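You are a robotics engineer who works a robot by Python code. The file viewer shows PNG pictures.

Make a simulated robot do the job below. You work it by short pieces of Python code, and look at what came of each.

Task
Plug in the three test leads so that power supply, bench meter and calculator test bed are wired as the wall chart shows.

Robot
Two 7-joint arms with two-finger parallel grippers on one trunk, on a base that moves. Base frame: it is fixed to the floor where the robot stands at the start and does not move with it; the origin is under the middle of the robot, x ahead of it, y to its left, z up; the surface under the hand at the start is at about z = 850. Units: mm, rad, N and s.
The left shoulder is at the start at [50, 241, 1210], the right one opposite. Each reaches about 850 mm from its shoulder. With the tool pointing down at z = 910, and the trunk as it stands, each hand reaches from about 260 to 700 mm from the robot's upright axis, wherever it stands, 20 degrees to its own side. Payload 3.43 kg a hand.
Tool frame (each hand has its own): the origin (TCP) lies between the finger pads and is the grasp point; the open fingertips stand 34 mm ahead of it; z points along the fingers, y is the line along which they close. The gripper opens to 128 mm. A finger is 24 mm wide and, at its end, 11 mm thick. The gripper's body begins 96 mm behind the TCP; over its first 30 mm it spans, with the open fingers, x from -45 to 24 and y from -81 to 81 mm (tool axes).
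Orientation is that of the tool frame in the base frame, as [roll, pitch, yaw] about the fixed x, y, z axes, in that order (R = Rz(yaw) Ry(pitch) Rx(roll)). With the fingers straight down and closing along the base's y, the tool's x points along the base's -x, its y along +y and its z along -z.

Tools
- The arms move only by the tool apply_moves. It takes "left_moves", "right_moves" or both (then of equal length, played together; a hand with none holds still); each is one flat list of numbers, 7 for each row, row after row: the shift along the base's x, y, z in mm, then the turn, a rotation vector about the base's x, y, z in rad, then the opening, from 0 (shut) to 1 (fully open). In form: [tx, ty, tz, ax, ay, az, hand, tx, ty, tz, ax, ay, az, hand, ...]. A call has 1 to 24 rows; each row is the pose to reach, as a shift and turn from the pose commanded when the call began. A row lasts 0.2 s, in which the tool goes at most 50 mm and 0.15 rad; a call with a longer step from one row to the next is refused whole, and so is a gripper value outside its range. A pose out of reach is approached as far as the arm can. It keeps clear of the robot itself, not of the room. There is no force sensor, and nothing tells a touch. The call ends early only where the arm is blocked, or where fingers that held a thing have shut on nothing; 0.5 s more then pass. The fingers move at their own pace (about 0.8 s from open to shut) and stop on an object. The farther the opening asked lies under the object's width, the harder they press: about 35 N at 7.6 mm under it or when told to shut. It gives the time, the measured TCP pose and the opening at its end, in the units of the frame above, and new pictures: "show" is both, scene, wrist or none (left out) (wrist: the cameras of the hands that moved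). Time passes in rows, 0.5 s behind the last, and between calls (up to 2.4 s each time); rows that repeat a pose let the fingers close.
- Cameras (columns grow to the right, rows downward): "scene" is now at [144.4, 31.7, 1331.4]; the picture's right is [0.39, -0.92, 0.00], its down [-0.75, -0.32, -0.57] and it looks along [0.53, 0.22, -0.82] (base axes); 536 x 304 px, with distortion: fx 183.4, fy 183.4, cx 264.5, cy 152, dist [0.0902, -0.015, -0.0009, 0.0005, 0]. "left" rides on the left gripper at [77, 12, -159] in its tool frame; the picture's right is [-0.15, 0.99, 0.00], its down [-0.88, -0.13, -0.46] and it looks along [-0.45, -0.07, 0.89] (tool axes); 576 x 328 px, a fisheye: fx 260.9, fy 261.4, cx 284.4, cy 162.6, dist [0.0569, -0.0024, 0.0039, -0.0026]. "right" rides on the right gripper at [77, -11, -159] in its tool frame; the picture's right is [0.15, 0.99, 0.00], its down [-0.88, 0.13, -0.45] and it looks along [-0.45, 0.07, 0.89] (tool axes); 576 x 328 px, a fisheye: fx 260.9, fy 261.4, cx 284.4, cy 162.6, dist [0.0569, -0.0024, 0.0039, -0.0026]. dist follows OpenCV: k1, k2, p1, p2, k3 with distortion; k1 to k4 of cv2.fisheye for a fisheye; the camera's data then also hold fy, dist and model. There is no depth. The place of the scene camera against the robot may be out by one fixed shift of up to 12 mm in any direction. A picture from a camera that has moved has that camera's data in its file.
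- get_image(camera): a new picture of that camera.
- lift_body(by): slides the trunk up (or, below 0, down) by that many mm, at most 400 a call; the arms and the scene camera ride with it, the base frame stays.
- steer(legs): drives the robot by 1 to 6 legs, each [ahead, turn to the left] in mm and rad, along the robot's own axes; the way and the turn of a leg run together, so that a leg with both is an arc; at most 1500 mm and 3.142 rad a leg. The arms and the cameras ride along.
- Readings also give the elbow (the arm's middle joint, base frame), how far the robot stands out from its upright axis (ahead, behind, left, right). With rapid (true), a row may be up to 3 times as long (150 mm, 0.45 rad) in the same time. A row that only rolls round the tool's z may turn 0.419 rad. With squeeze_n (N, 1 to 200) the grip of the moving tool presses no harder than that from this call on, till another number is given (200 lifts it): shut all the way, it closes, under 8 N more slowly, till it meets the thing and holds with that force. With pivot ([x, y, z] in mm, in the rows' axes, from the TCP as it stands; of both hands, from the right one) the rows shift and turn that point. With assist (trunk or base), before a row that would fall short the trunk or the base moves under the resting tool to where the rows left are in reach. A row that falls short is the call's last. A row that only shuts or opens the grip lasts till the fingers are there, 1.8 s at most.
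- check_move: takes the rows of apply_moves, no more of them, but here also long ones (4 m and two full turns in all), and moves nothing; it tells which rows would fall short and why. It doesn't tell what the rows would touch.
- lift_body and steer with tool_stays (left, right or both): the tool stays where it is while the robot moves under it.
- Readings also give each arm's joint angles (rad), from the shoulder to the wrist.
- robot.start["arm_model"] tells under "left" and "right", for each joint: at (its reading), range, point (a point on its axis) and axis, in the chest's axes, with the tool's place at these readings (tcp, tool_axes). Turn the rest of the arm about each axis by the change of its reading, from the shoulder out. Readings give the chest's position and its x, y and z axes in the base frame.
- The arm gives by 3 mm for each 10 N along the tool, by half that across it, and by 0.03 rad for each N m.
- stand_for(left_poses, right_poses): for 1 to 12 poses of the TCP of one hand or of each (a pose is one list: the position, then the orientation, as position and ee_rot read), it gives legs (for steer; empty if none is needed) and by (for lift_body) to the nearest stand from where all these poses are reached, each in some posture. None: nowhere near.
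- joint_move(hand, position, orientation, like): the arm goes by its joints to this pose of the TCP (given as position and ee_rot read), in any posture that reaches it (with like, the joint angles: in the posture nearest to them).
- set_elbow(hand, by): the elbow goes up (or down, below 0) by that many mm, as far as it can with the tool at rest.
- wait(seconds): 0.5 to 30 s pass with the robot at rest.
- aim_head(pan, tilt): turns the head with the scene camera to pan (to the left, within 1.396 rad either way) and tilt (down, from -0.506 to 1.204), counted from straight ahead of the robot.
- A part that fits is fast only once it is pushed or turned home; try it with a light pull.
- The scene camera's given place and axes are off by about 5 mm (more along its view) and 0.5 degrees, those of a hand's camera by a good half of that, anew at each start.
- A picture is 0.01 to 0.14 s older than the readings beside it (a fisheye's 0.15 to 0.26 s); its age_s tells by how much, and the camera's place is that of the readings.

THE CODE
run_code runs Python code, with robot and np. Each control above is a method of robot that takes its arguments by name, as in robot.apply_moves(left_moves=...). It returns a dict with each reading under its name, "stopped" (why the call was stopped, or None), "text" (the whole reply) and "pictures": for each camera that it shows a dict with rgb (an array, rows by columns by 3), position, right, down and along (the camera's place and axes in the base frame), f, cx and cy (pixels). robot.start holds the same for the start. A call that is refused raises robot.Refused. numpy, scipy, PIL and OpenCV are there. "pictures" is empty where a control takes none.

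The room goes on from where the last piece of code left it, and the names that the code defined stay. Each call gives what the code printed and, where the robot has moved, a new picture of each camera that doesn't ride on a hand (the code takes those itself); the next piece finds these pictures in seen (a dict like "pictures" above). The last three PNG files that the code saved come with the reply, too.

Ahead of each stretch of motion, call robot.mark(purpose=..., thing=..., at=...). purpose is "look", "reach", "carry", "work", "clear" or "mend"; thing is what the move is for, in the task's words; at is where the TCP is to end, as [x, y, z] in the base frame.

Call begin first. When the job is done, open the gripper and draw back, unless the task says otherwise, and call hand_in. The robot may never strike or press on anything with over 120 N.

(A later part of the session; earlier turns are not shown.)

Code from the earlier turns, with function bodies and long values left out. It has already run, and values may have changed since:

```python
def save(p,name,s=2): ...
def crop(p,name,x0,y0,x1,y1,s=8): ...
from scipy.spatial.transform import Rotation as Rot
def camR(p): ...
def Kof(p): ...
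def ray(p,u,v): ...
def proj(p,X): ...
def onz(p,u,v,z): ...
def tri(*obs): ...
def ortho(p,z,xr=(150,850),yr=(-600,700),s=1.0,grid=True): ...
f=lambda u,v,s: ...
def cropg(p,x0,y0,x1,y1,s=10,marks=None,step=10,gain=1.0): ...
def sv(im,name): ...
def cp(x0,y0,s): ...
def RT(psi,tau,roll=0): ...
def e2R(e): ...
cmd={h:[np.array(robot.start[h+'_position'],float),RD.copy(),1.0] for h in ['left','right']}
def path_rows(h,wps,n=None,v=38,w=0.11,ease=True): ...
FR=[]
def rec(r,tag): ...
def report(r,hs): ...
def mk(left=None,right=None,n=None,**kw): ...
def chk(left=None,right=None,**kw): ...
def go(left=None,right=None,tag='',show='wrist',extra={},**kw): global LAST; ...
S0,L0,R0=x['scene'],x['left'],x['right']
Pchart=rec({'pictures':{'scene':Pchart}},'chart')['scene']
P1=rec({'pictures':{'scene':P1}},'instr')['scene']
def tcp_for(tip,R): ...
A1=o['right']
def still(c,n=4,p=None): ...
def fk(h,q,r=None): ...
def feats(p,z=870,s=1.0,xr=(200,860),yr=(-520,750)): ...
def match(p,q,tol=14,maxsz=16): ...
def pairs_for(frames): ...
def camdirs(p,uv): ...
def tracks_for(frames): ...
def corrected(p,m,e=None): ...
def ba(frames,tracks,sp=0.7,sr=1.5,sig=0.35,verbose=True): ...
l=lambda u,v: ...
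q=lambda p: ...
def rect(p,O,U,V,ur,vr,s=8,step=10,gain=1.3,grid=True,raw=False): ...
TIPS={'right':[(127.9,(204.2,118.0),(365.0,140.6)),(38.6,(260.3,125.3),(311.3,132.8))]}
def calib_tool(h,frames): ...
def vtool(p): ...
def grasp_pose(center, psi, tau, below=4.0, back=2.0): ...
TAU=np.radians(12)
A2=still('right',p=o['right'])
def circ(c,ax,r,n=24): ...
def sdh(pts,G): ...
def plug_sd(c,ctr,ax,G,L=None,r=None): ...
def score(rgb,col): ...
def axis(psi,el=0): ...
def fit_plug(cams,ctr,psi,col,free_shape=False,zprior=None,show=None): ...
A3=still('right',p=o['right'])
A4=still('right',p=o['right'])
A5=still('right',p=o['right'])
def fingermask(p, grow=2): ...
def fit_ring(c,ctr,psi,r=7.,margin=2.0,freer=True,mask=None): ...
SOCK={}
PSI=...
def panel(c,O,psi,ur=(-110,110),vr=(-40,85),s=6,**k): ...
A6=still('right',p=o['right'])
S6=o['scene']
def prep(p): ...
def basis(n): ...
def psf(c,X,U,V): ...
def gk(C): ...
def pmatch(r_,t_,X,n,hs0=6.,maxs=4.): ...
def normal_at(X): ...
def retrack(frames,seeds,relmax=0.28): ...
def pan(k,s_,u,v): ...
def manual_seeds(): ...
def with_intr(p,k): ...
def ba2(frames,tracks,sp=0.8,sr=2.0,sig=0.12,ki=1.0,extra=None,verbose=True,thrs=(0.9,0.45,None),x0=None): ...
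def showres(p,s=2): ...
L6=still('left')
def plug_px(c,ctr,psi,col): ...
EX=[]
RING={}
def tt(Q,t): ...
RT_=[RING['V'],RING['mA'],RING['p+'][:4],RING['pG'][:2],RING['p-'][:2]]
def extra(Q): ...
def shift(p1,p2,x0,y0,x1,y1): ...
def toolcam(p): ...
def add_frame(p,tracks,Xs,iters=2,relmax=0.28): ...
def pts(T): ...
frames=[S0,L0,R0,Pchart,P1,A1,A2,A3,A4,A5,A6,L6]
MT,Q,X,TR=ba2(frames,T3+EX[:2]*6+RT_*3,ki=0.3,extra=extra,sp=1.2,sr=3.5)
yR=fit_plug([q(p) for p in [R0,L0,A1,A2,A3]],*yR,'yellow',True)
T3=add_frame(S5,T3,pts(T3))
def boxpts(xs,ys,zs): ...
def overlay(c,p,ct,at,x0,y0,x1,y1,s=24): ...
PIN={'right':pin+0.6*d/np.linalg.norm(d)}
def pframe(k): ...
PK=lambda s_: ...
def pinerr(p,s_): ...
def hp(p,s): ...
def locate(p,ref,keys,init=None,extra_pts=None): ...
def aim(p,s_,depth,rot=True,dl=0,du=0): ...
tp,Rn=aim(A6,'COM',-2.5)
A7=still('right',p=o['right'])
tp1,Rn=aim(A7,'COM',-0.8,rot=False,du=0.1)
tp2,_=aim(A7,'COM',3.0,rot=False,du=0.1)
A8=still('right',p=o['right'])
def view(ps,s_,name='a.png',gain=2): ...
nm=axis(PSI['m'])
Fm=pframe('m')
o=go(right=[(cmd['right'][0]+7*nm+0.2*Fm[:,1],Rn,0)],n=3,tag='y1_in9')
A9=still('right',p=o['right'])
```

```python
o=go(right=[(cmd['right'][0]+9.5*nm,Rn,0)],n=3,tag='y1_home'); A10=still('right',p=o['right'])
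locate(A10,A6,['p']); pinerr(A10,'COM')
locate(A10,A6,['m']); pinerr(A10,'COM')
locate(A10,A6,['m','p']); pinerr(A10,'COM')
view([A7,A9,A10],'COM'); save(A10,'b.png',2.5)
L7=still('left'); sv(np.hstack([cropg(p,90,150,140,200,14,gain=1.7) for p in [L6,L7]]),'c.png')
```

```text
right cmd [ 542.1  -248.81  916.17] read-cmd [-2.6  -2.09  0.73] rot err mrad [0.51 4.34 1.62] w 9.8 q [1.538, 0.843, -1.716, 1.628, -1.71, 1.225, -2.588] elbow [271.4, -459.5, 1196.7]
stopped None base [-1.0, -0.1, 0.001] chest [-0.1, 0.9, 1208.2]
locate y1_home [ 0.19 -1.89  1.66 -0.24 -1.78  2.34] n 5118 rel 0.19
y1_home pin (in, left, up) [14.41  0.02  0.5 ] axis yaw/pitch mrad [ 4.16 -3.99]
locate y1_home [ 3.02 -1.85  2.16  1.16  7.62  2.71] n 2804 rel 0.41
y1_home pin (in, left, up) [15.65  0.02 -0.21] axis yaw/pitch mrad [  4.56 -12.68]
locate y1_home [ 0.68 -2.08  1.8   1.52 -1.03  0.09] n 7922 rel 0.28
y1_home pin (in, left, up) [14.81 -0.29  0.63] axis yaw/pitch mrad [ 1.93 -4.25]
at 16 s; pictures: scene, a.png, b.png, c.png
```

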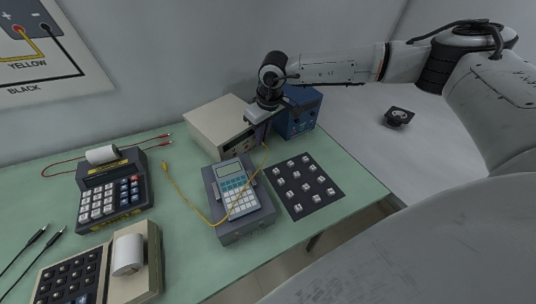

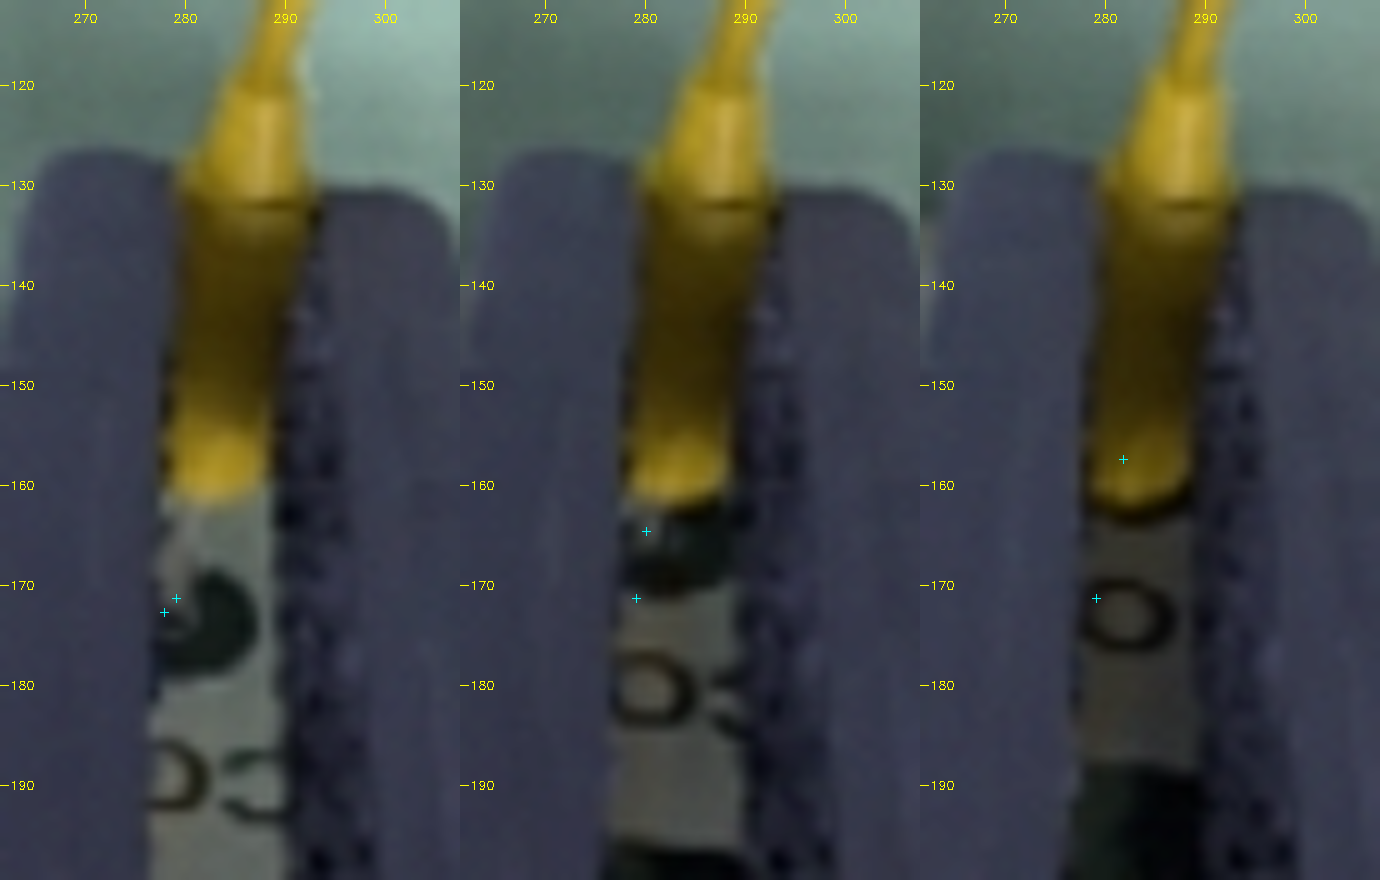

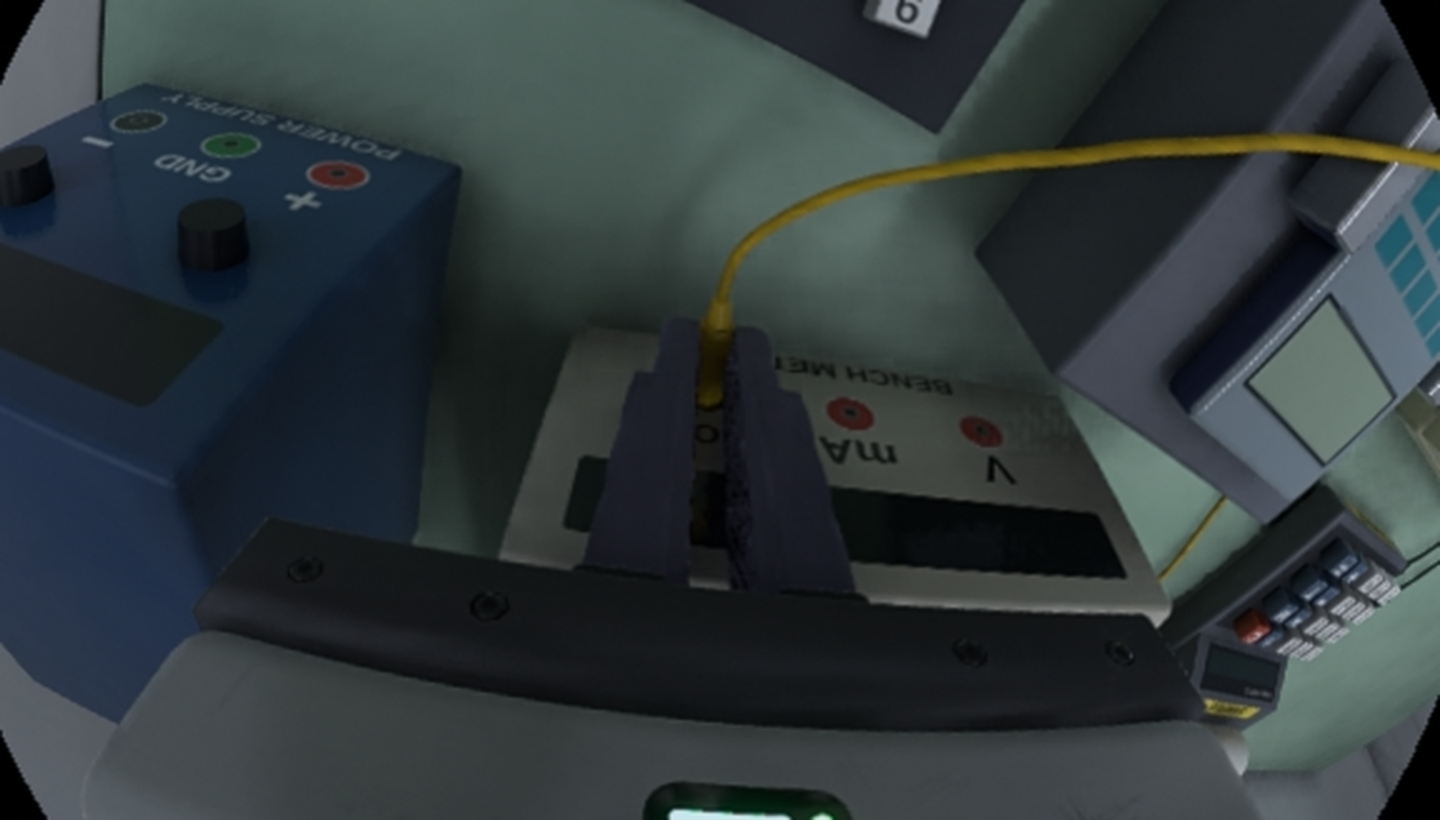

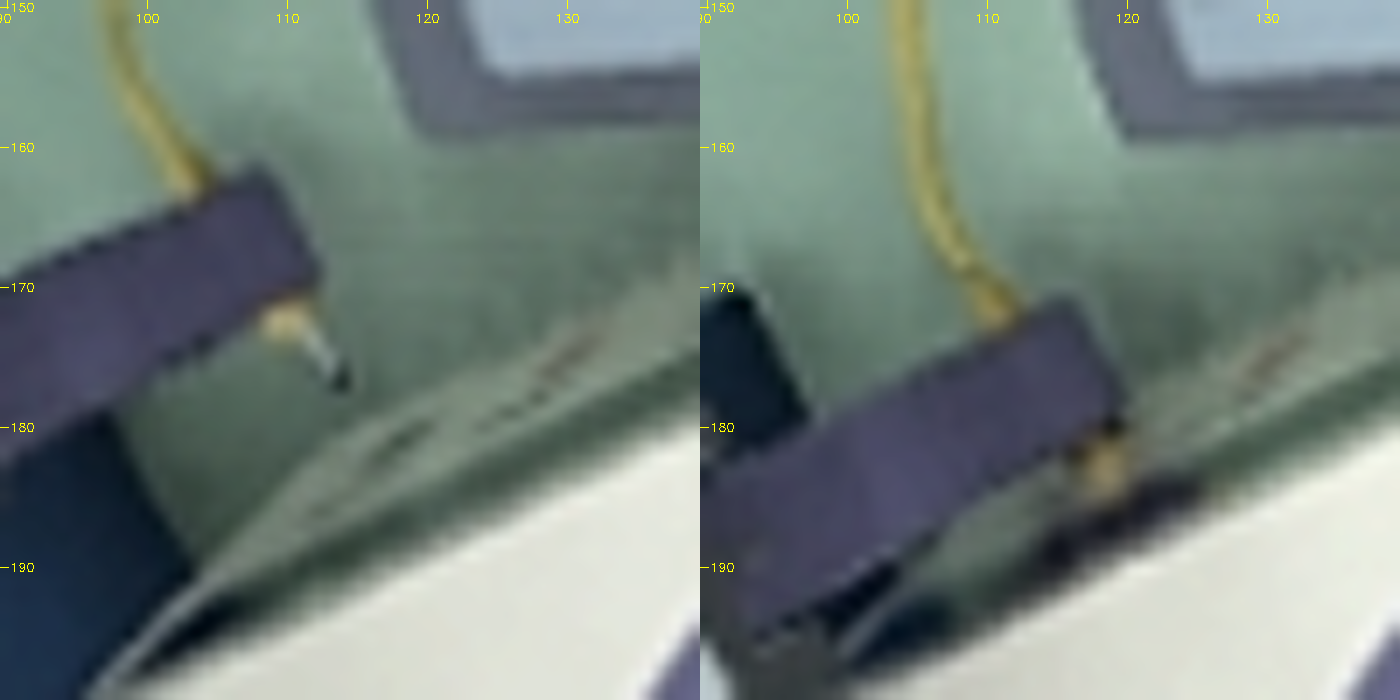

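```python
o=go(right=[(cmd['right'][0]-5.6*nm,Rn,0)],n=2,tag='y1_pull'); A11=still('right',p=o['right'])
locate(A11,A10,['m','p']); pinerr(A10,'COM'); pinerr(A11,'COM')
view([A10,A11],'COM')
```

```text
right cmd [ 536.7  -250.28  916.17] read-cmd [ 2.3  -0.72  0.43] rot err mrad [ 0.53 -3.94  2.16] w 9.8 q [1.538, 0.857, -1.716, 1.651, -1.724, 1.216, -2.576] elbow [266.6, -463.6, 1196.7]
stopped None base [-0.8, -0.1, 0.001] chest [-0.2, 0.1, 1208.2]
locate y1_pull [-0.51  0.98 -0.65 -1.39  1.78  0.95] n 11432 rel 0.12
y1_home pin (in, left, up) [14.81 -0.29  0.63] axis yaw/pitch mrad [ 1.93 -4.25]
y1_pull pin (in, left, up) [14.76 -0.29  0.7 ] axis yaw/pitch mrad [1.37 4.18]
at 17 s; pictures: scene, a.png
```

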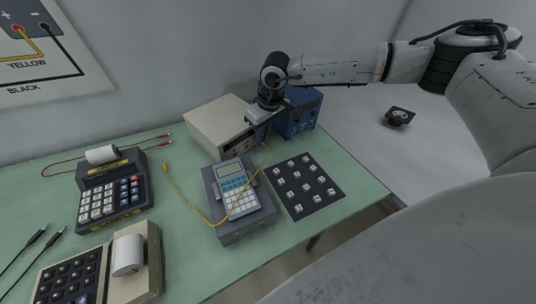

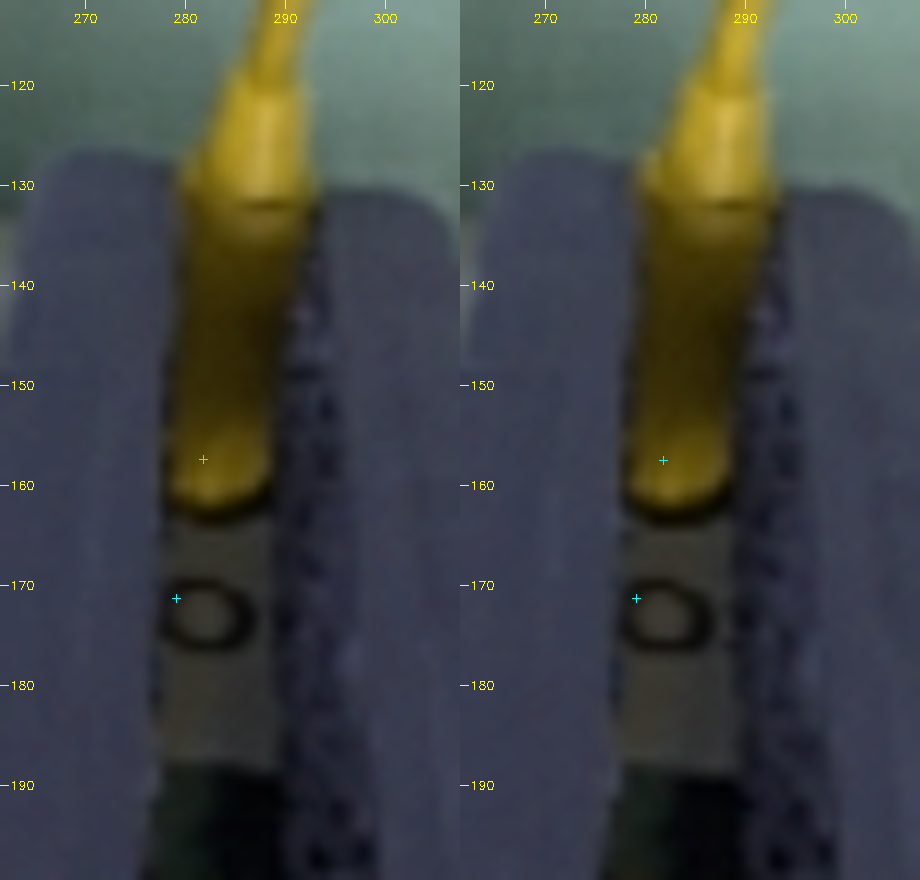

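```python
y2=fit_plug([q(L6),q(S6)],[619,62,856.6],0.12,'yellow',zprior=(856.6,0.1))
TAU2=np.radians(10)
g,Rg=grasp_pose(*y2,TAU2,back=1)
Rw=RT(0.2,TAU); pw=tcp_for([410,-270,965],Rw); p0=cmd['right'][0].copy()
chk(left=[(g+[-6,0,60],Rg,0.26),(g,Rg,0.26)])
robot.mark(purpose='clear',thing='yellow test lead, first plug',at=list(map(float,pw)))
o=go(right=[(p0,Rn,0.22)],n=1,tag='y1_open'); A12=still('right',p=o['right'])
robot.mark(purpose='reach',thing='yellow test lead, second plug',at=list(map(float,g)))
o=go(right=[(p0-14*nm+[0,0,35],Rn,0.24),(p0-55*nm+[0,0,80],Rn,0.26),(pw,Rw,0.26)],left=[(g+[-6,0,60],Rg,0.26)],tag='y2_above',show='both')
A13=still('right',p=o['right']); B1=still('left',p=o['left']); S7=o['scene']
save(A13,'a.png',2.5); save(B1,'b.png',2.5); sv(np.hstack([cropg(p,262,112,308,200,10,gain=2) for p in [A11,A12]]),'c.png')
```

```text
plug [619.89  62.74 856.59] psi 0.0447 [1.24] rms 0.36
13 rows: every row is in reach
right cmd [ 536.7  -250.28  916.17] read-cmd [-0.8  -0.42  0.13] rot err mrad [ 3.11 -5.32  2.63] w 28.6 q [1.536, 0.857, -1.716, 1.655, -1.726, 1.215, -2.573] elbow [268.3, -463.5, 1198.9]
stopped None base [-1.0, -0.1, 0.001] chest [0.2, -0.1, 1207.3]
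left cmd [606.99  62.43 948.16] read-cmd [-0.89  1.17 -1.76] rot err mrad [ 3.39  3.68 -3.51] w 32.8 q [1.644, 0.164, -1.827, 1.054, -1.527, 1.295, -2.206] elbow [360.3, 271.3, 1228.7]
right cmd [ 403.07 -271.4   998.26] read-cmd [ 3.23 -0.8  -2.66] rot err mrad [ 1.64 -0.24 -2.08] w 32.9 q [1.679, 1.21, -1.628, 2.208, -1.663, 1.436, -2.332] elbow [179.7, -522.3, 1221.7]
stopped None base [-1.0, -0.1, 0.001] chest [0.3, -0.2, 1210.5]
at 21 s; pictures: scene, a.png, b.png, c.png
```

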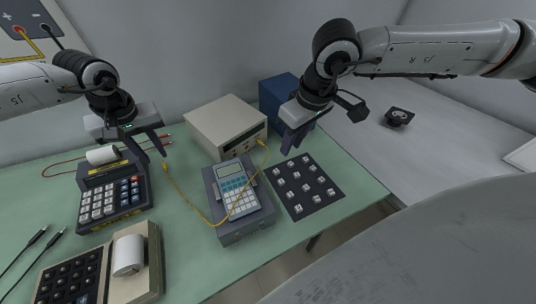

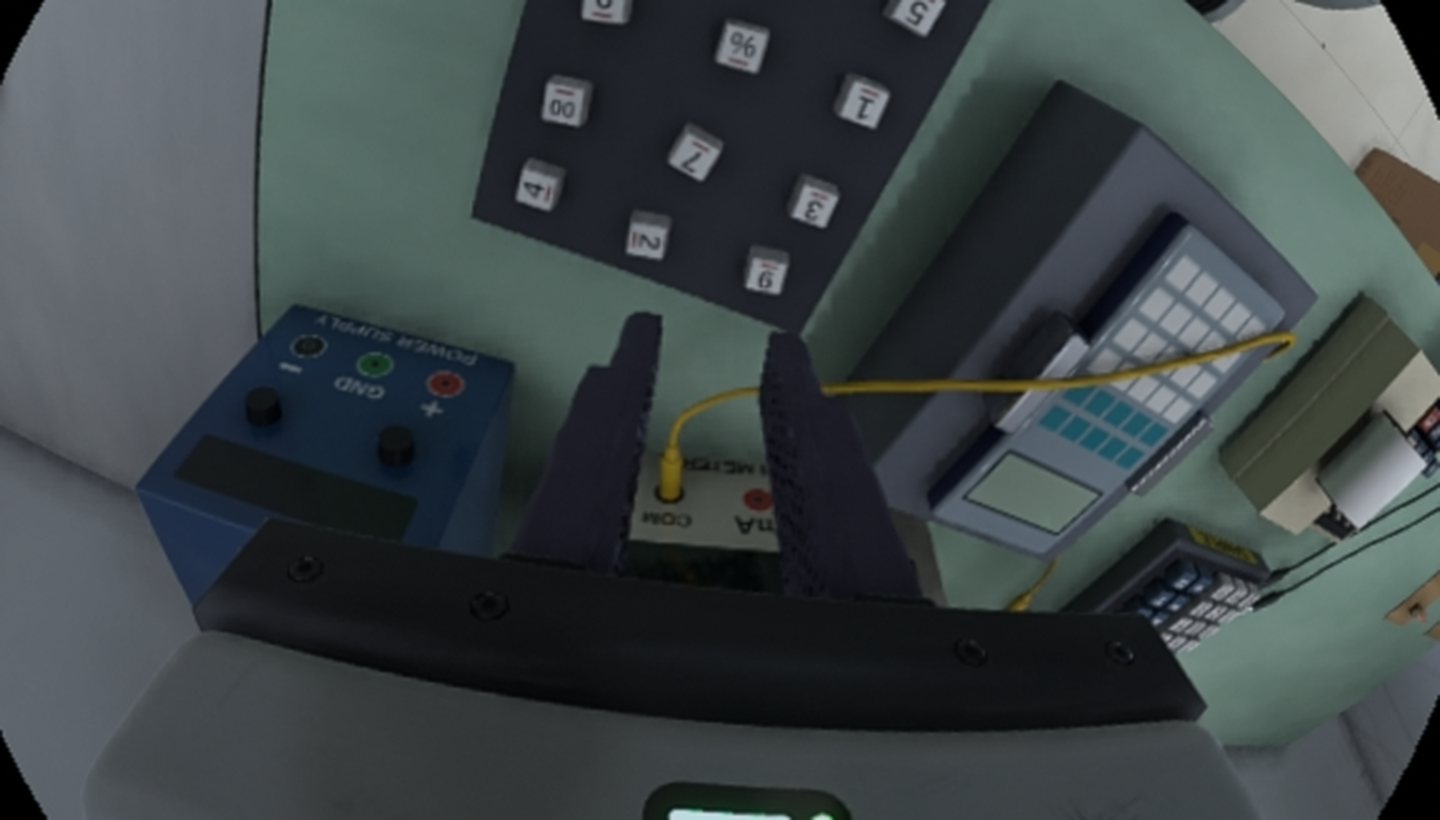

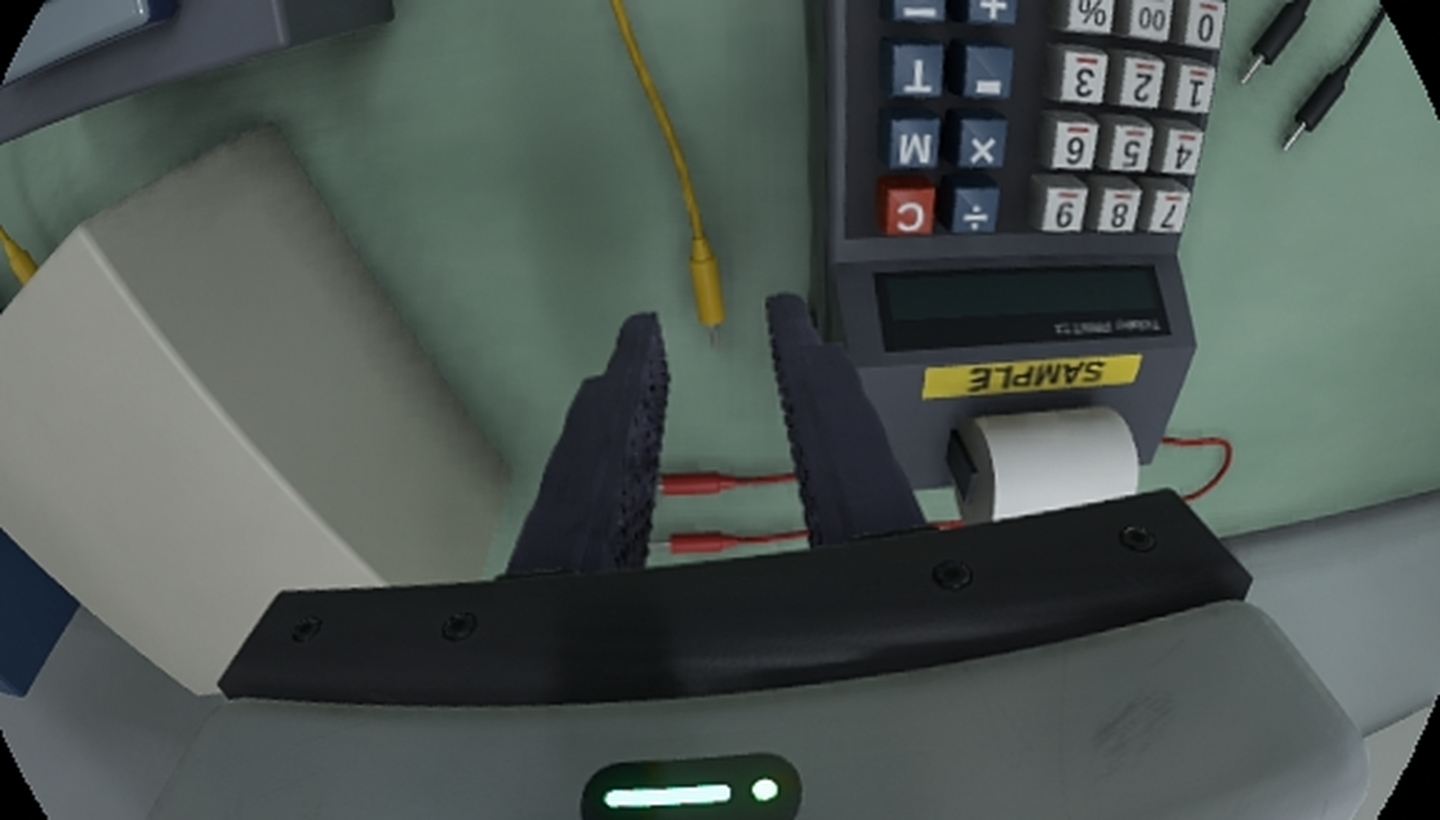

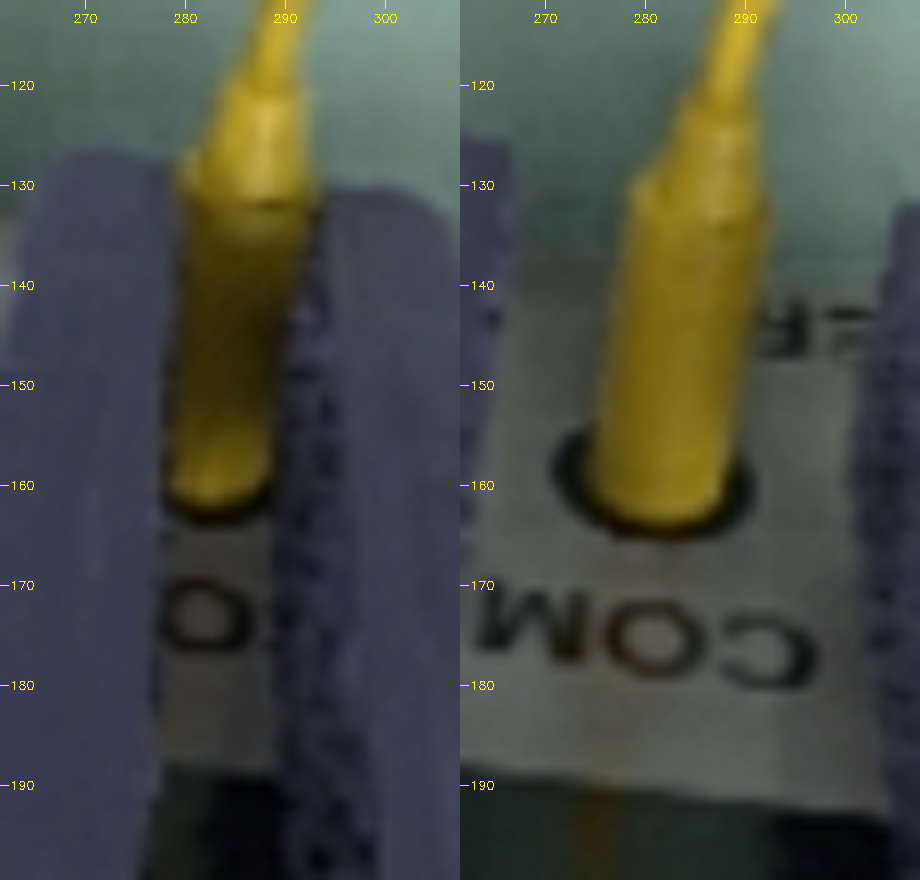

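```python
sv(np.hstack([cropg(L0,190,125,220,165,12,gain=1.7),cropg(L0,357,102,387,142,12,gain=1.7),cropg(B1,245,115,275,155,12,gain=1.7),cropg(B1,297,108,327,148,12,gain=1.7)]),'a.png')
sv(np.hstack([cropg(R0,185,108,215,148,12,gain=1.7,marks=[TIPS['right'][0][1]]),cropg(R0,352,130,382,170,12,gain=1.7,marks=[TIPS['right'][0][2]]),cropg(A1,240,115,270,155,12,gain=1.7,marks=[TIPS['right'][1][1]]),cropg(A1,300,122,330,162,12,gain=1.7,marks=[TIPS['right'][1][2]])]),'b.png')
```

```text
at 21 s; pictures: a.png, b.png
```

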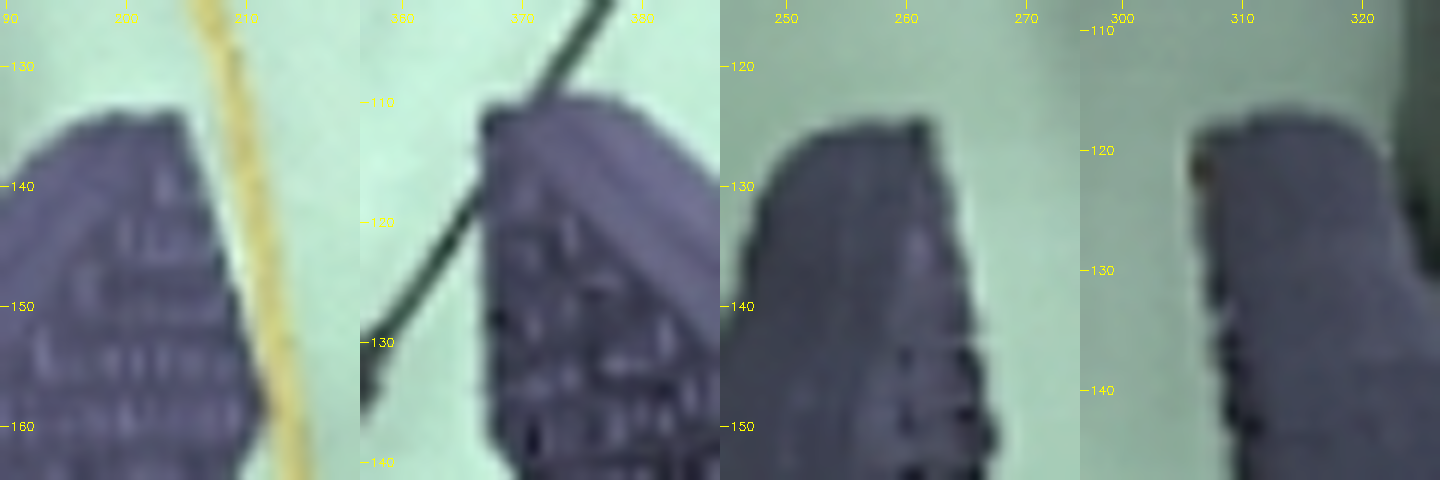

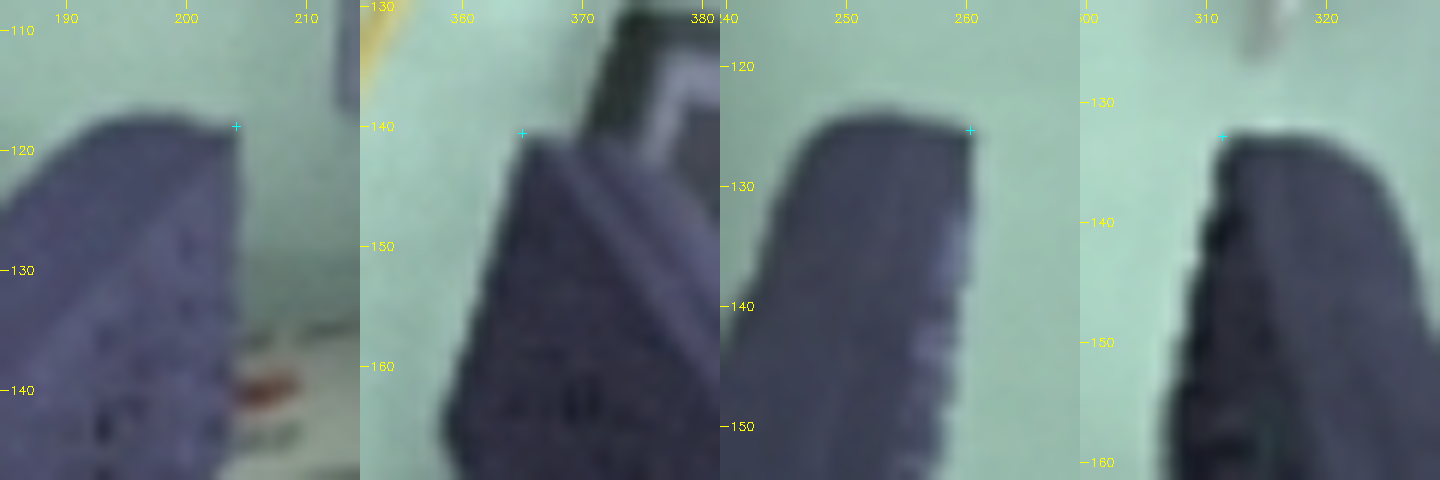

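```python
TIPS['left']=[(128.0,(204.7,133.4),(366.4,110.1)),(32.8,(262.3,124.0),(305.7,118.0))]
calib_tool('left',[L0])
for p in FR:
    if p['cam']=='left':
        p.pop('lum',None)
        if p['id'] in Q: Q[p['id']].pop('lum',None)
def clean(T):
    s_=set();out=[]
    for t in T:
        if tuple(t) in s_: continue
        s_.add(tuple(t))
        if len(t)>=2 and max(np.linalg.norm(Q[k[0]]['position']-Q[t[0][0]]['position']) for k in t)>30 and 840<tt(Q,t)[2]<1250: out.append(t)
    return out
def only(T,frames):
    ids={p['id'] for p in frames}; return clean([t for t in [[k for k in t if k[0] in ids] for t in T] if len(t)>=2])
def update(verbose=True):
    global MT,Q,X,TR,ZP,ZS
    MT,Qn,X,TR=ba2(frames,only(T3,frames)+EX[:2]*6+RT_*3,ki=0.3,extra=extra,sp=1.2,sr=3.0,verbose=verbose); Q.update(Qn)
    for h in ['right','left']: calib_tool(h,frames)
    ZP=np.mean([tt(Q,t)[2] for t in EX[:2]])-0.25; ZS=np.mean([tt(Q,RING[k])[2] for k in ['V','mA']])
    for k in ['V','mA','COM']: SOCK[k]=onz(q(A5),*RING[k][0][1:],ZS)
    PSI['m']=float(np.arctan2(SOCK['COM'][0]-SOCK['V'][0],SOCK['V'][1]-SOCK['COM'][1])); print('ZP',ZP,'ZS',ZS,'psi m',PSI['m'],extra(Q))
def new_tracks(p,others,T):
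    Xs=pts(T); fs=sorted([p]+others,key=lambda p:p['id']); sd=[]
    for t in tracks_for(fs):
        if p['id'] in [k[0] for k in t]:
            X_,e=tri(*[(Q[k[0]],k[1],k[2]) for k in t])
            if max(e)<1.5 and np.linalg.norm(Xs-X_,axis=1).min()>5: sd.append((X_,[k[0] for k in t]))
    N=retrack(frames,sd); print('new tracks',len(N)); return T+N
T3=clean(T3)
T3=add_frame(B1,T3,pts(T3)); T3=add_frame(A13,T3,pts(T3))
frames=[S0,L0,R0,Pchart,P1,A1,A2,A3,A4,A5,A6,A13,B1]
T3=clean(new_tracks(A13,[R0,A5,A6,S0],T3)); T3=clean(new_tracks(B1,[A1,A2,L0],T3))
update()
y2=fit_plug([q(B1)],*y2,'yellow',zprior=(ZP,0.01),show='a.png')
fit_plug([q(B1),q(L6),q(S6)],*y2,'yellow')
pv,Rv=vtool(B1); print(pv,pv-B1['cmd'][0],pv-B1['tcp'],1e3*Rot.from_matrix(Rv@B1['cmd'][1].T).as_rotvec())
pv4,Rv4=vtool(A4); print('first plug in tool',(tt(Q,EX[0])-[0,0,.25]-pv4)@Rv4)
```

```text
left cam in tool [  73.48   12.21 -158.05] -> [  74.66   10.03 -157.08    0.47] res [-0.43 -0.6  -0.31  0.94  0.26  0.06  0.29 -0.44  0.47 -0.87  0.39]
y2_above matches 60
y2_above matches 96
new tracks 33
new tracks 31
tracks 458 rms 0.1318732472027532 median 0.08154696118727403
scene [ 3.91  0.35 -0.6  -1.03 -3.98  2.43] [ 0.02  0.46 -0.49 -0.41  0.02 -0.35]
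left [ 1.57  2.41  0.5  -1.87 -2.86 -0.12] [ 1.28 -0.46 -0.23  0.12 -1.31 -0.36]
right [ 1.93  0.49 -0.39  5.25 -0.33 -1.61] [ 0.34 -0.61 -0.01  0.17  0.33 -0.41]
0 scene start 341 [ 0.1   0.08 -0.1   1.74  0.65 -0.12] 0.081
1 left start 194 [ 0.59 -0.77 -0.62  1.32 -5.09  0.02] 0.097
2 right start 186 [-0.69  0.34  0.63 -0.45 -0.72 -0.8 ] 0.082
3 scene chart 130 [-0.8  -0.8   0.34  0.9   1.74  0.95] 0.091
4 scene instr 317 [ 0.65  0.08 -0.72 -2.99  0.05 -0.09] 0.094
6 right y1_above 119 [ 0.18  0.45  0.59  0.7   4.96 -2.19] 0.080
7 right y1_near 112 [ 0.94 -1.09  0.23  2.54  4.4  -0.17] 0.056
8 right y1_at 84 [-0.12  0.21  1.07 -1.31  0.66 -1.79] 0.070
9 right y1_shut 89 [-0.47 -0.38  0.42 -1.52  0.03 -1.23] 0.059
11 right y1_carry 182 [ 0.33 -0.8  -1.35  3.76 -2.    0.16] 0.096
13 right y1_pre 72 [-0.2   0.94 -1.29  0.12  2.09 -0.01] 0.062
23 right y2_above 120 [-0.33  0.71 -0.02 -3.37 -6.92  6.68] 0.071
24 left y2_above 86 [-0.17  1.04  0.77 -2.85  4.24 -1.17] 0.090
right cam in tool [  77.36   -9.43 -158.53] -> [  78.41  -11.08 -157.5     0.77] res [-0.18  0.5  -0.35  0.75  0.1  -0.18  0.34 -1.1   0.42 -0.66  0.41]
left cam in tool [  73.87   12.59 -158.98] -> [  73.91   10.43 -157.45    0.5 ] res [-0.29 -0.72 -0.29  1.05  0.12  0.06  0.3  -0.41  0.01 -0.86  0.61]
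ZP 855.612350985798 ZS 883.8046031621984 psi m 0.26529966817424705 [np.float64(1.4260621278398844), np.float64(-1.0388036451271887), np.float64(0.6547618213420492)]
plug [620.98  62.77 855.61] psi 0.0356 [1.18] rms 0.22
plug [620.44  62.79 856.49] psi 0.0385 [1.2] rms 0.28
[604.2   65.37 947.99] [-2.8   2.94 -0.17] [-1.9   1.77  1.59] [ 1.93  8.27 -3.96]
first plug in tool [-1.01 -0.26 34.54]
at 21 s; pictures: a.png
```

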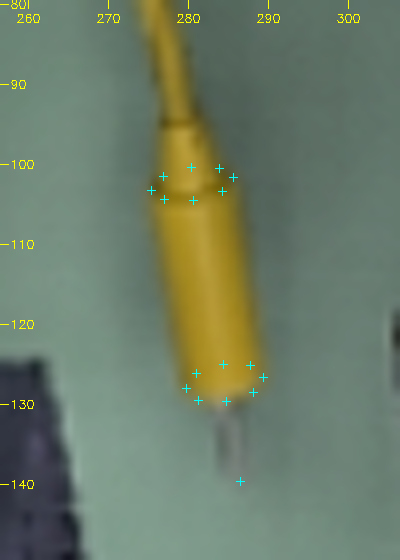

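```python
def cmd_for(p,g,Rg):
    # command that puts the visually measured fingertip middle where pose (g,Rg) has it
    pv,Rv=vtool(p); e=(pv+34*Rv[:,2])-(p['cmd'][0]+34*p['cmd'][1][:,2]); return g-e
g,Rg=grasp_pose([620.8,62.8,ZP+0.2],0.038,TAU2,below=3.9,back=1.0)
gc=cmd_for(B1,g,Rg)
o=go(left=[(gc+[0,0,15],Rg,0.22),(gc,Rg,0.2)],n=4,tag='y2_at'); B2=still('left',p=o['left'])
T3=add_frame(B2,T3,pts(T3)); y2b=fit_plug([q(B2)],*y2,'yellow',zprior=(ZP,0.01),show='a.png'); fit_plug([q(B1),q(B2)],*y2,'yellow')
pv,Rv=vtool(B2); print('plug in tool',(y2b[0]-pv)@Rv,axis(y2b[1])@Rv,'corner z',(pv+Rv@[12,0,34])[2]-ZP)
```

```text
left cmd [616.97  59.56 887.69] read-cmd [-0.67  1.94 -0.59] rot err mrad [-0.6   0.51  3.49] w 25.8 q [1.532, 0.112, -1.857, 0.937, -1.571, 1.203, -2.244] elbow [358.6, 258.6, 1194.6]
stopped None base [-1.0, -0.1, 0.001] chest [0.2, -0.1, 1210.5]
y2_at matches 81
plug [621.08  62.7  855.61] psi 0.0309 [1.31] rms 0.38
plug [619.03  62.84 858.98] psi 0.0320 [1.25] rms 0.31
plug in tool [ 1.37  0.23 37.58] [-0.98 -0.01  0.18] corner z 1.6187631770700364
at 22 s; pictures: scene, a.png
```

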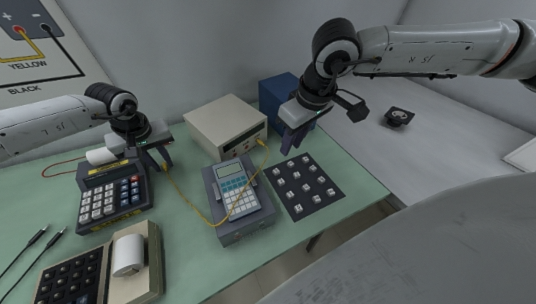

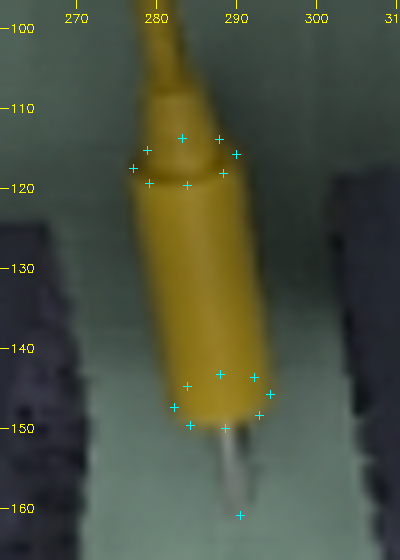

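```python
def tellv(ps):
    for p in ps:
        pv,Rv=vtool(p); print(p['tag'],pv,'-cmd',pv-p['cmd'][0],'-read',pv-p['tcp'],'rot-cmd',1e3*Rot.from_matrix(Rv@p['cmd'][1].T).as_rotvec())
tellv([L0,B1,B2])
frames=frames+[B2]
EX=EX[:2]; y2t=[(p['id'],*plug_px(q(p),y2[0],y2[1],'yellow')) for p in [B1,B2]]
T3=T3+[y2t]
update()
tellv([L0,B1,B2])
y2b=fit_plug([q(B2)],*y2,'yellow',True,zprior=(ZP,0.01)); fit_plug([q(B1)],*y2,'yellow',True,zprior=(ZP,0.01)); fit_plug([q(A3)],*yR,'yellow',True,zprior=(ZP,0.01))
pv,Rv=vtool(B2); print('plug in tool',(y2b[0]-pv)@Rv,axis(y2b[1])@Rv,'corner z',(pv+Rv@[12,0,34])[2]-ZP)
sv(np.vstack([showres(B1,2),showres(B2,2)]),'a.png')
S8=still('scene'); add_frame(S8,T3,pts(T3)); u=proj(q(S8),y2[0])[0].astype(int)
sv(overlay(q(S8),B2,(y2b[0]-pv)@Rv,axis(y2b[1])@Rv,u[0]-20,u[1]-25,u[0]+20,u[1]+12),'b.png')
```

```text
start [ 385.59  216.98 1229.19] -cmd [1.59 2.48 1.19] -read [1.59 2.48 1.19] rot-cmd [ 1.91 -4.64 -0.36]
y2_above [604.2   65.37 947.99] -cmd [-2.8   2.94 -0.17] -read [-1.9   1.77  1.59] rot-cmd [ 1.93  8.27 -3.96]
y2_at [615.72  62.2  892.83] -cmd [-1.25  2.64  5.14] -read [-0.58  0.7   5.73] rot-cmd [ 1.79 -5.17  1.94]
tracks 458 rms 0.1360933328524188 median 0.08555905848238332
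scene [ 3.86  0.21 -0.74 -1.84 -4.43  2.77] [ 0.08  0.44 -0.49 -0.42  0.07 -0.35]
left [ 1.27  3.22  0.08 -1.79 -2.06  0.25] [ 1.34 -0.5  -0.25  0.1  -1.27 -0.2 ]
right [ 2.12  0.31 -0.25  6.15  0.45 -1.36] [ 0.26 -0.58 -0.05  0.17  0.35 -0.42]
0 scene start 341 [ 0.06  0.07 -0.07  2.17  0.67  0.07] 0.083
1 left start 194 [ 0.19 -0.3  -1.14  1.02 -3.87  0.11] 0.099
2 right start 186 [-0.53  0.22  0.71 -0.55 -0.78 -0.75] 0.082
3 scene chart 130 [-0.75 -0.75  0.35  1.28  1.72  0.74] 0.098
4 scene instr 317 [ 0.6   0.05 -0.72 -3.17  0.61  0.07] 0.094
6 right y1_above 119 [ 0.2   0.46  0.62  0.74  5.22 -2.17] 0.085
7 right y1_near 112 [ 0.88 -1.02  0.21  2.48  4.68 -0.07] 0.067
8 right y1_at 84 [-0.18  0.29  1.06 -1.4   1.1  -1.63] 0.076
9 right y1_shut 89 [-0.54 -0.3   0.41 -1.6   0.43 -1.04] 0.070
11 right y1_carry 182 [ 0.35 -0.84 -1.33  3.88 -2.19  0.03] 0.097
13 right y1_pre 72 [-0.21  0.97 -1.43  0.41  1.9  -0.12] 0.061
23 right y2_above 120 [-0.3   0.66 -0.04 -3.21 -7.05  6.55] 0.071
24 left y2_above 88 [-0.58  1.6  -0.15 -2.95  5.93 -0.89] 0.116
25 left y2_at 81 [ 0.81 -1.12  1.68  0.35 -3.19 -0.81] 0.105
right cam in tool [  77.49   -9.25 -158.32] -> [  78.19  -11.22 -157.53    0.77] res [-0.22  0.52 -0.37  0.73  0.14 -0.16  0.35 -1.11  0.28 -0.79  0.31]
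left cam in tool [  74.07   12.19 -160.19] -> [  74.05   10.08 -157.61    0.54] res [-0.23 -0.47 -0.48  0.8   0.12  0.13  0.43 -0.49 -0.01 -0.84  1.03]
ZP 855.2416730094594 ZS 883.3517850104148 psi m 0.2649553057361585 [np.float64(1.4281608640549166), np.float64(-0.9210271136799975), np.float64(0.5090292544751946)]
start [ 385.56  217.26 1229.15] -cmd [1.56 2.76 1.15] -read [1.56 2.76 1.15] rot-cmd [ 0.58 -3.    0.16]
y2_above [604.01  65.82 947.56] -cmd [-2.98  3.39 -0.59] -read [-2.09  2.22  1.16] rot-cmd [ 0.73 10.33 -3.44]
y2_at [615.52  62.72 892.13] -cmd [-1.46  3.17  4.44] -read [-0.78  1.22  5.03] rot-cmd [ 2.05 -3.14  2.7 ]
plug [620.34  63.25 855.24] psi 0.0313 [ 1.39 27.22  5.36] rms 0.35
plug [620.34  63.23 855.24] psi 0.0359 [ 1.19 27.4   5.29] rms 0.20
plug [615.42  17.22 855.24] psi -0.0986 [ 1.49 26.71  5.32] rms 0.36
plug in tool [ 1.76  0.26 37.17] [-0.98 -0.01  0.18] corner z 1.3001964901610563
still matches 293
at 22 s; pictures: a.png, b.png
```

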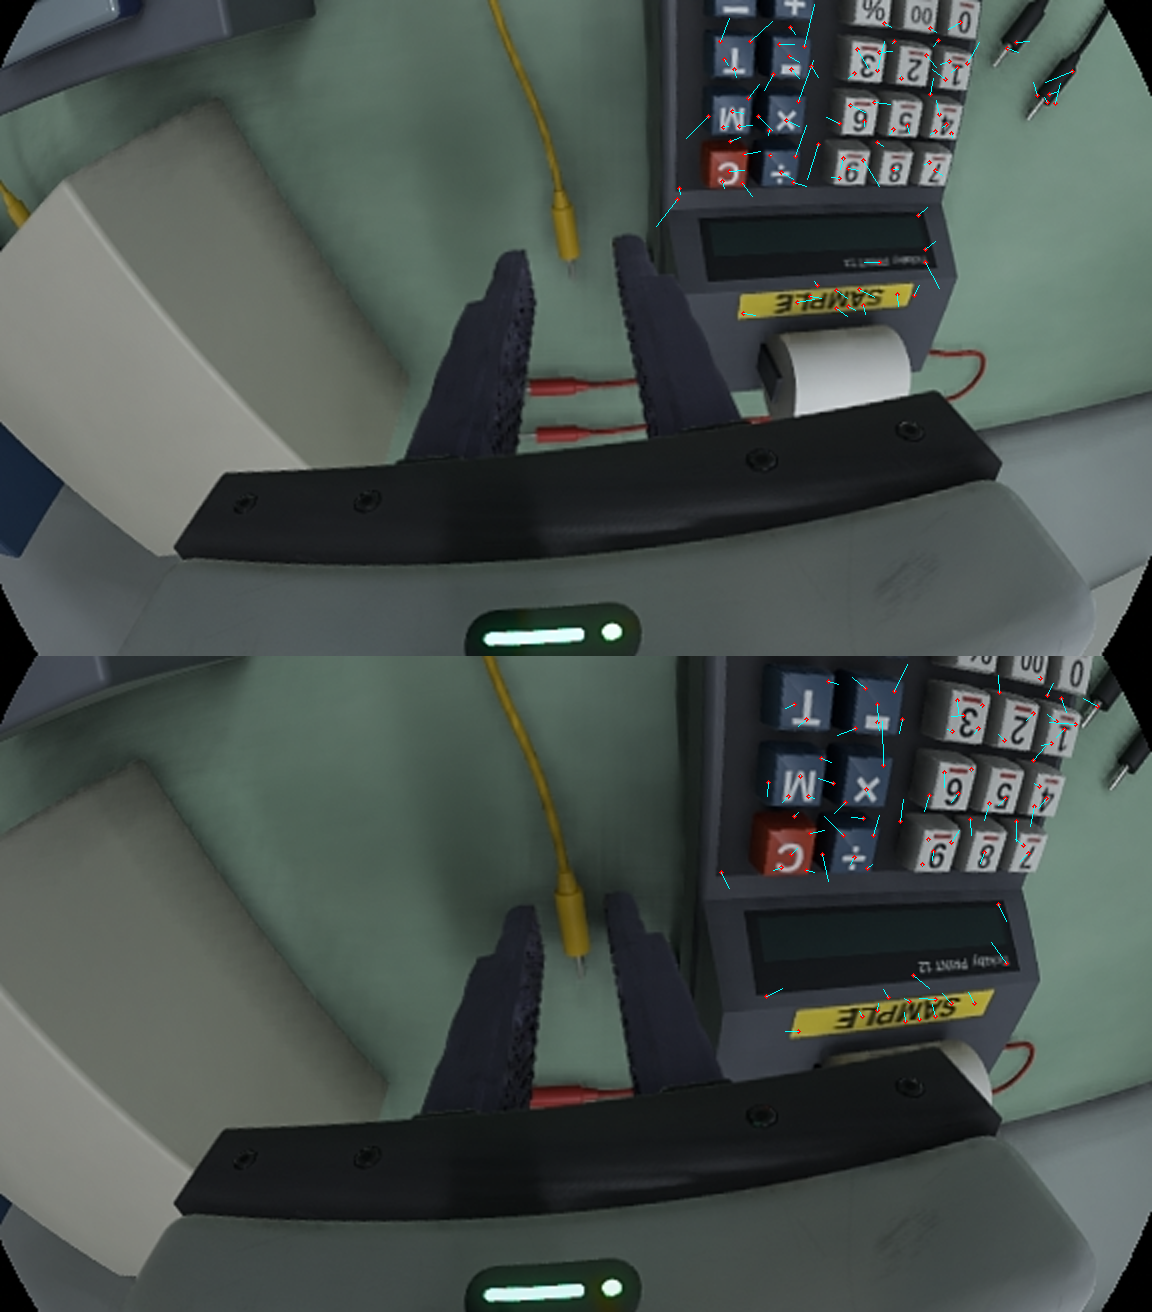

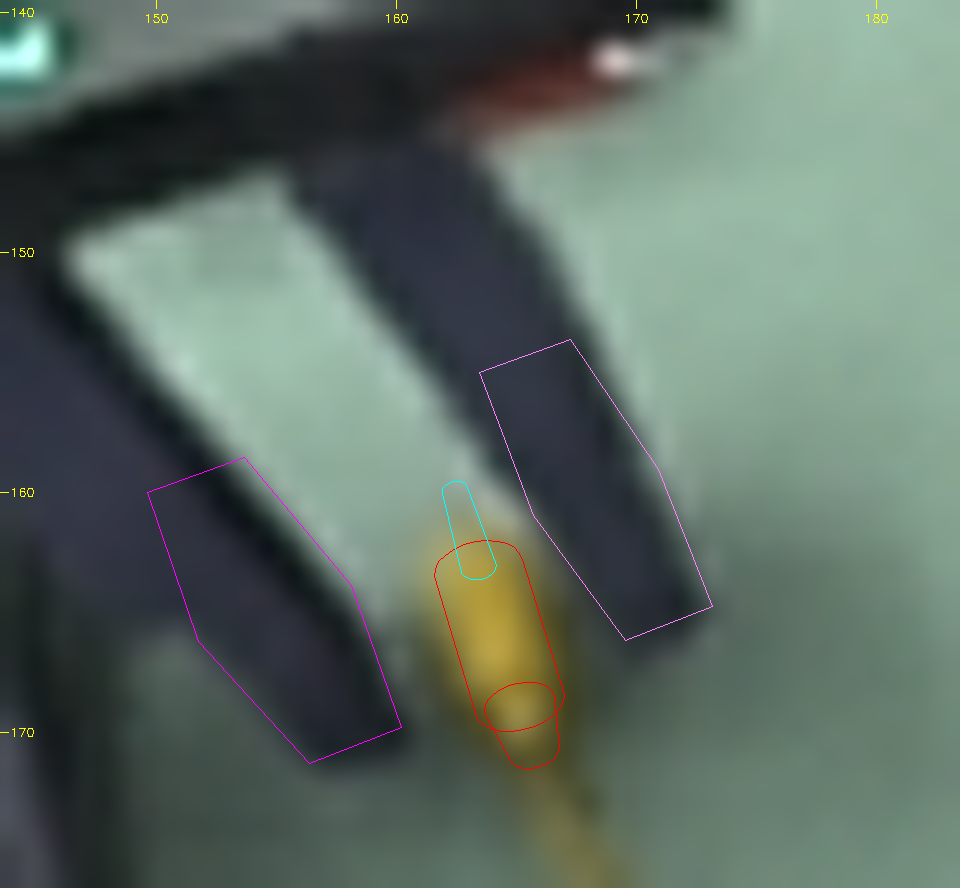

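```python
keys=[(917,76),(988,84),(915,149),(982,150),(910,215),(974,217),(1083,82),(1147,84),(1197,94),(1078,149),(1135,151),(1183,157),(1064,211),(1120,212),(1167,215)]
KX=[]
for uv in keys:
    u=f(*uv,2.5); best=None
    for z in np.arange(880,925,1.0):
        X_=onz(q(B1),*u,z); sc=0
        A=rect(q(B1),X_,[1,0,0.15],[0,1,0],(-6,6),(-6,6),s=1.5,raw=True)[0].mean(2).ravel()
        for p in [A1,A2,L0]: sc+=np.corrcoef(A,rect(q(p),X_,[1,0,0.15],[0,1,0],(-6,6),(-6,6),s=1.5,raw=True)[0].mean(2).ravel())[0,1]
        if best is None or sc>best[0]: best=(sc,X_)
    KX.append(best[1])
KX=np.array(KX); print(KX)
co=np.linalg.lstsq(np.c_[KX[:,:2],np.ones(len(KX))],KX[:,2],rcond=None)[0]; print(co*100)
nk=np.array([-co[0],-co[1],1]); nk/=np.linalg.norm(nk)
U,V=basis(nk)
sv(np.vstack([np.hstack([rect(q(p),KX.mean(0),-V,U,(-70,70),(-65,125),s=3.2,step=20) for p in ps]) for ps in [[B1,B2,L0],[A1,A3,A5]]]),'a.png')
for ki in [2.0]:
    MT_,Qn,X_,TR_=ba2(frames,only(T3,frames)+EX[:2]*6+RT_*3,ki=ki,extra=extra,sp=1.2,sr=3.0)
```

```text
[[536.89 134.6  893.  ]
 [539.65 157.72 893.  ]
 [559.85 134.25 893.  ]
 [560.94 156.89 893.  ]
 [581.98 133.2  893.  ]
 [583.95 155.79 893.  ]
 [538.39 191.35 893.  ]
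 [537.89 216.61 893.  ]
 [540.   238.81 893.  ]
 [560.9  192.15 893.  ]
 [561.3  215.45 893.  ]
 [562.95 237.17 893.  ]
 [583.01 189.84 893.  ]
 [583.83 213.34 893.  ]
 [585.18 234.98 893.  ]]
[    0.    -0. 89300.]
tracks 457 rms 0.13524012316567605 median 0.08560579264717486
scene [ 3.85  0.79 -0.33 -2.53 -4.54  2.49] [ 0.36  0.69 -0.5  -0.19  2.23 -1.01]
left [ 1.16  3.15 -0.07 -2.36 -3.06 -0.  ] [ 5.44 -2.32 -0.84  0.28 -4.34  0.91]
right [ 2.11  0.31 -0.07  5.9   0.61 -1.75] [ 1.23 -1.41 -0.08  0.28  0.59 -1.08]
0 scene start 341 [-0.06  0.24  0.04  1.67  0.17 -0.25] 0.086
1 left start 194 [ 0.17  0.03 -0.64 -0.96 -3.31 -0.5 ] 0.095
2 right start 186 [-0.47  0.23  0.79 -0.67 -0.75 -0.82] 0.080
3 scene chart 130 [-0.65 -0.64  0.11  0.81  2.02  0.84] 0.098
4 scene instr 317 [ 0.53 -0.21 -0.58 -2.52  0.24  0.23] 0.094
6 right y1_above 119 [ 0.27  0.45  0.66  0.59  5.64 -1.94] 0.088
7 right y1_near 112 [ 0.89 -1.03  0.23  2.42  4.92  0.07] 0.066
8 right y1_at 84 [-0.21  0.27  1.06 -1.38  1.21 -1.56] 0.076
9 right y1_shut 89 [-0.56 -0.32  0.41 -1.59  0.53 -0.97] 0.068
11 right y1_carry 182 [ 0.32 -0.88 -1.32  4.03 -2.31  0.03] 0.094
13 right y1_pre 71 [-0.21  1.07 -1.53  0.57  1.53 -0.08] 0.060
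23 right y2_above 119 [-0.33  0.65 -0.15 -2.94 -7.46  6.7 ] 0.072
24 left y2_above 88 [-0.57  1.39 -0.38 -2.3   5.64 -0.51] 0.115
25 left y2_at 81 [ 0.88 -1.25  1.46  1.01 -3.49 -0.39] 0.109
at 22 s; pictures: a.png
```

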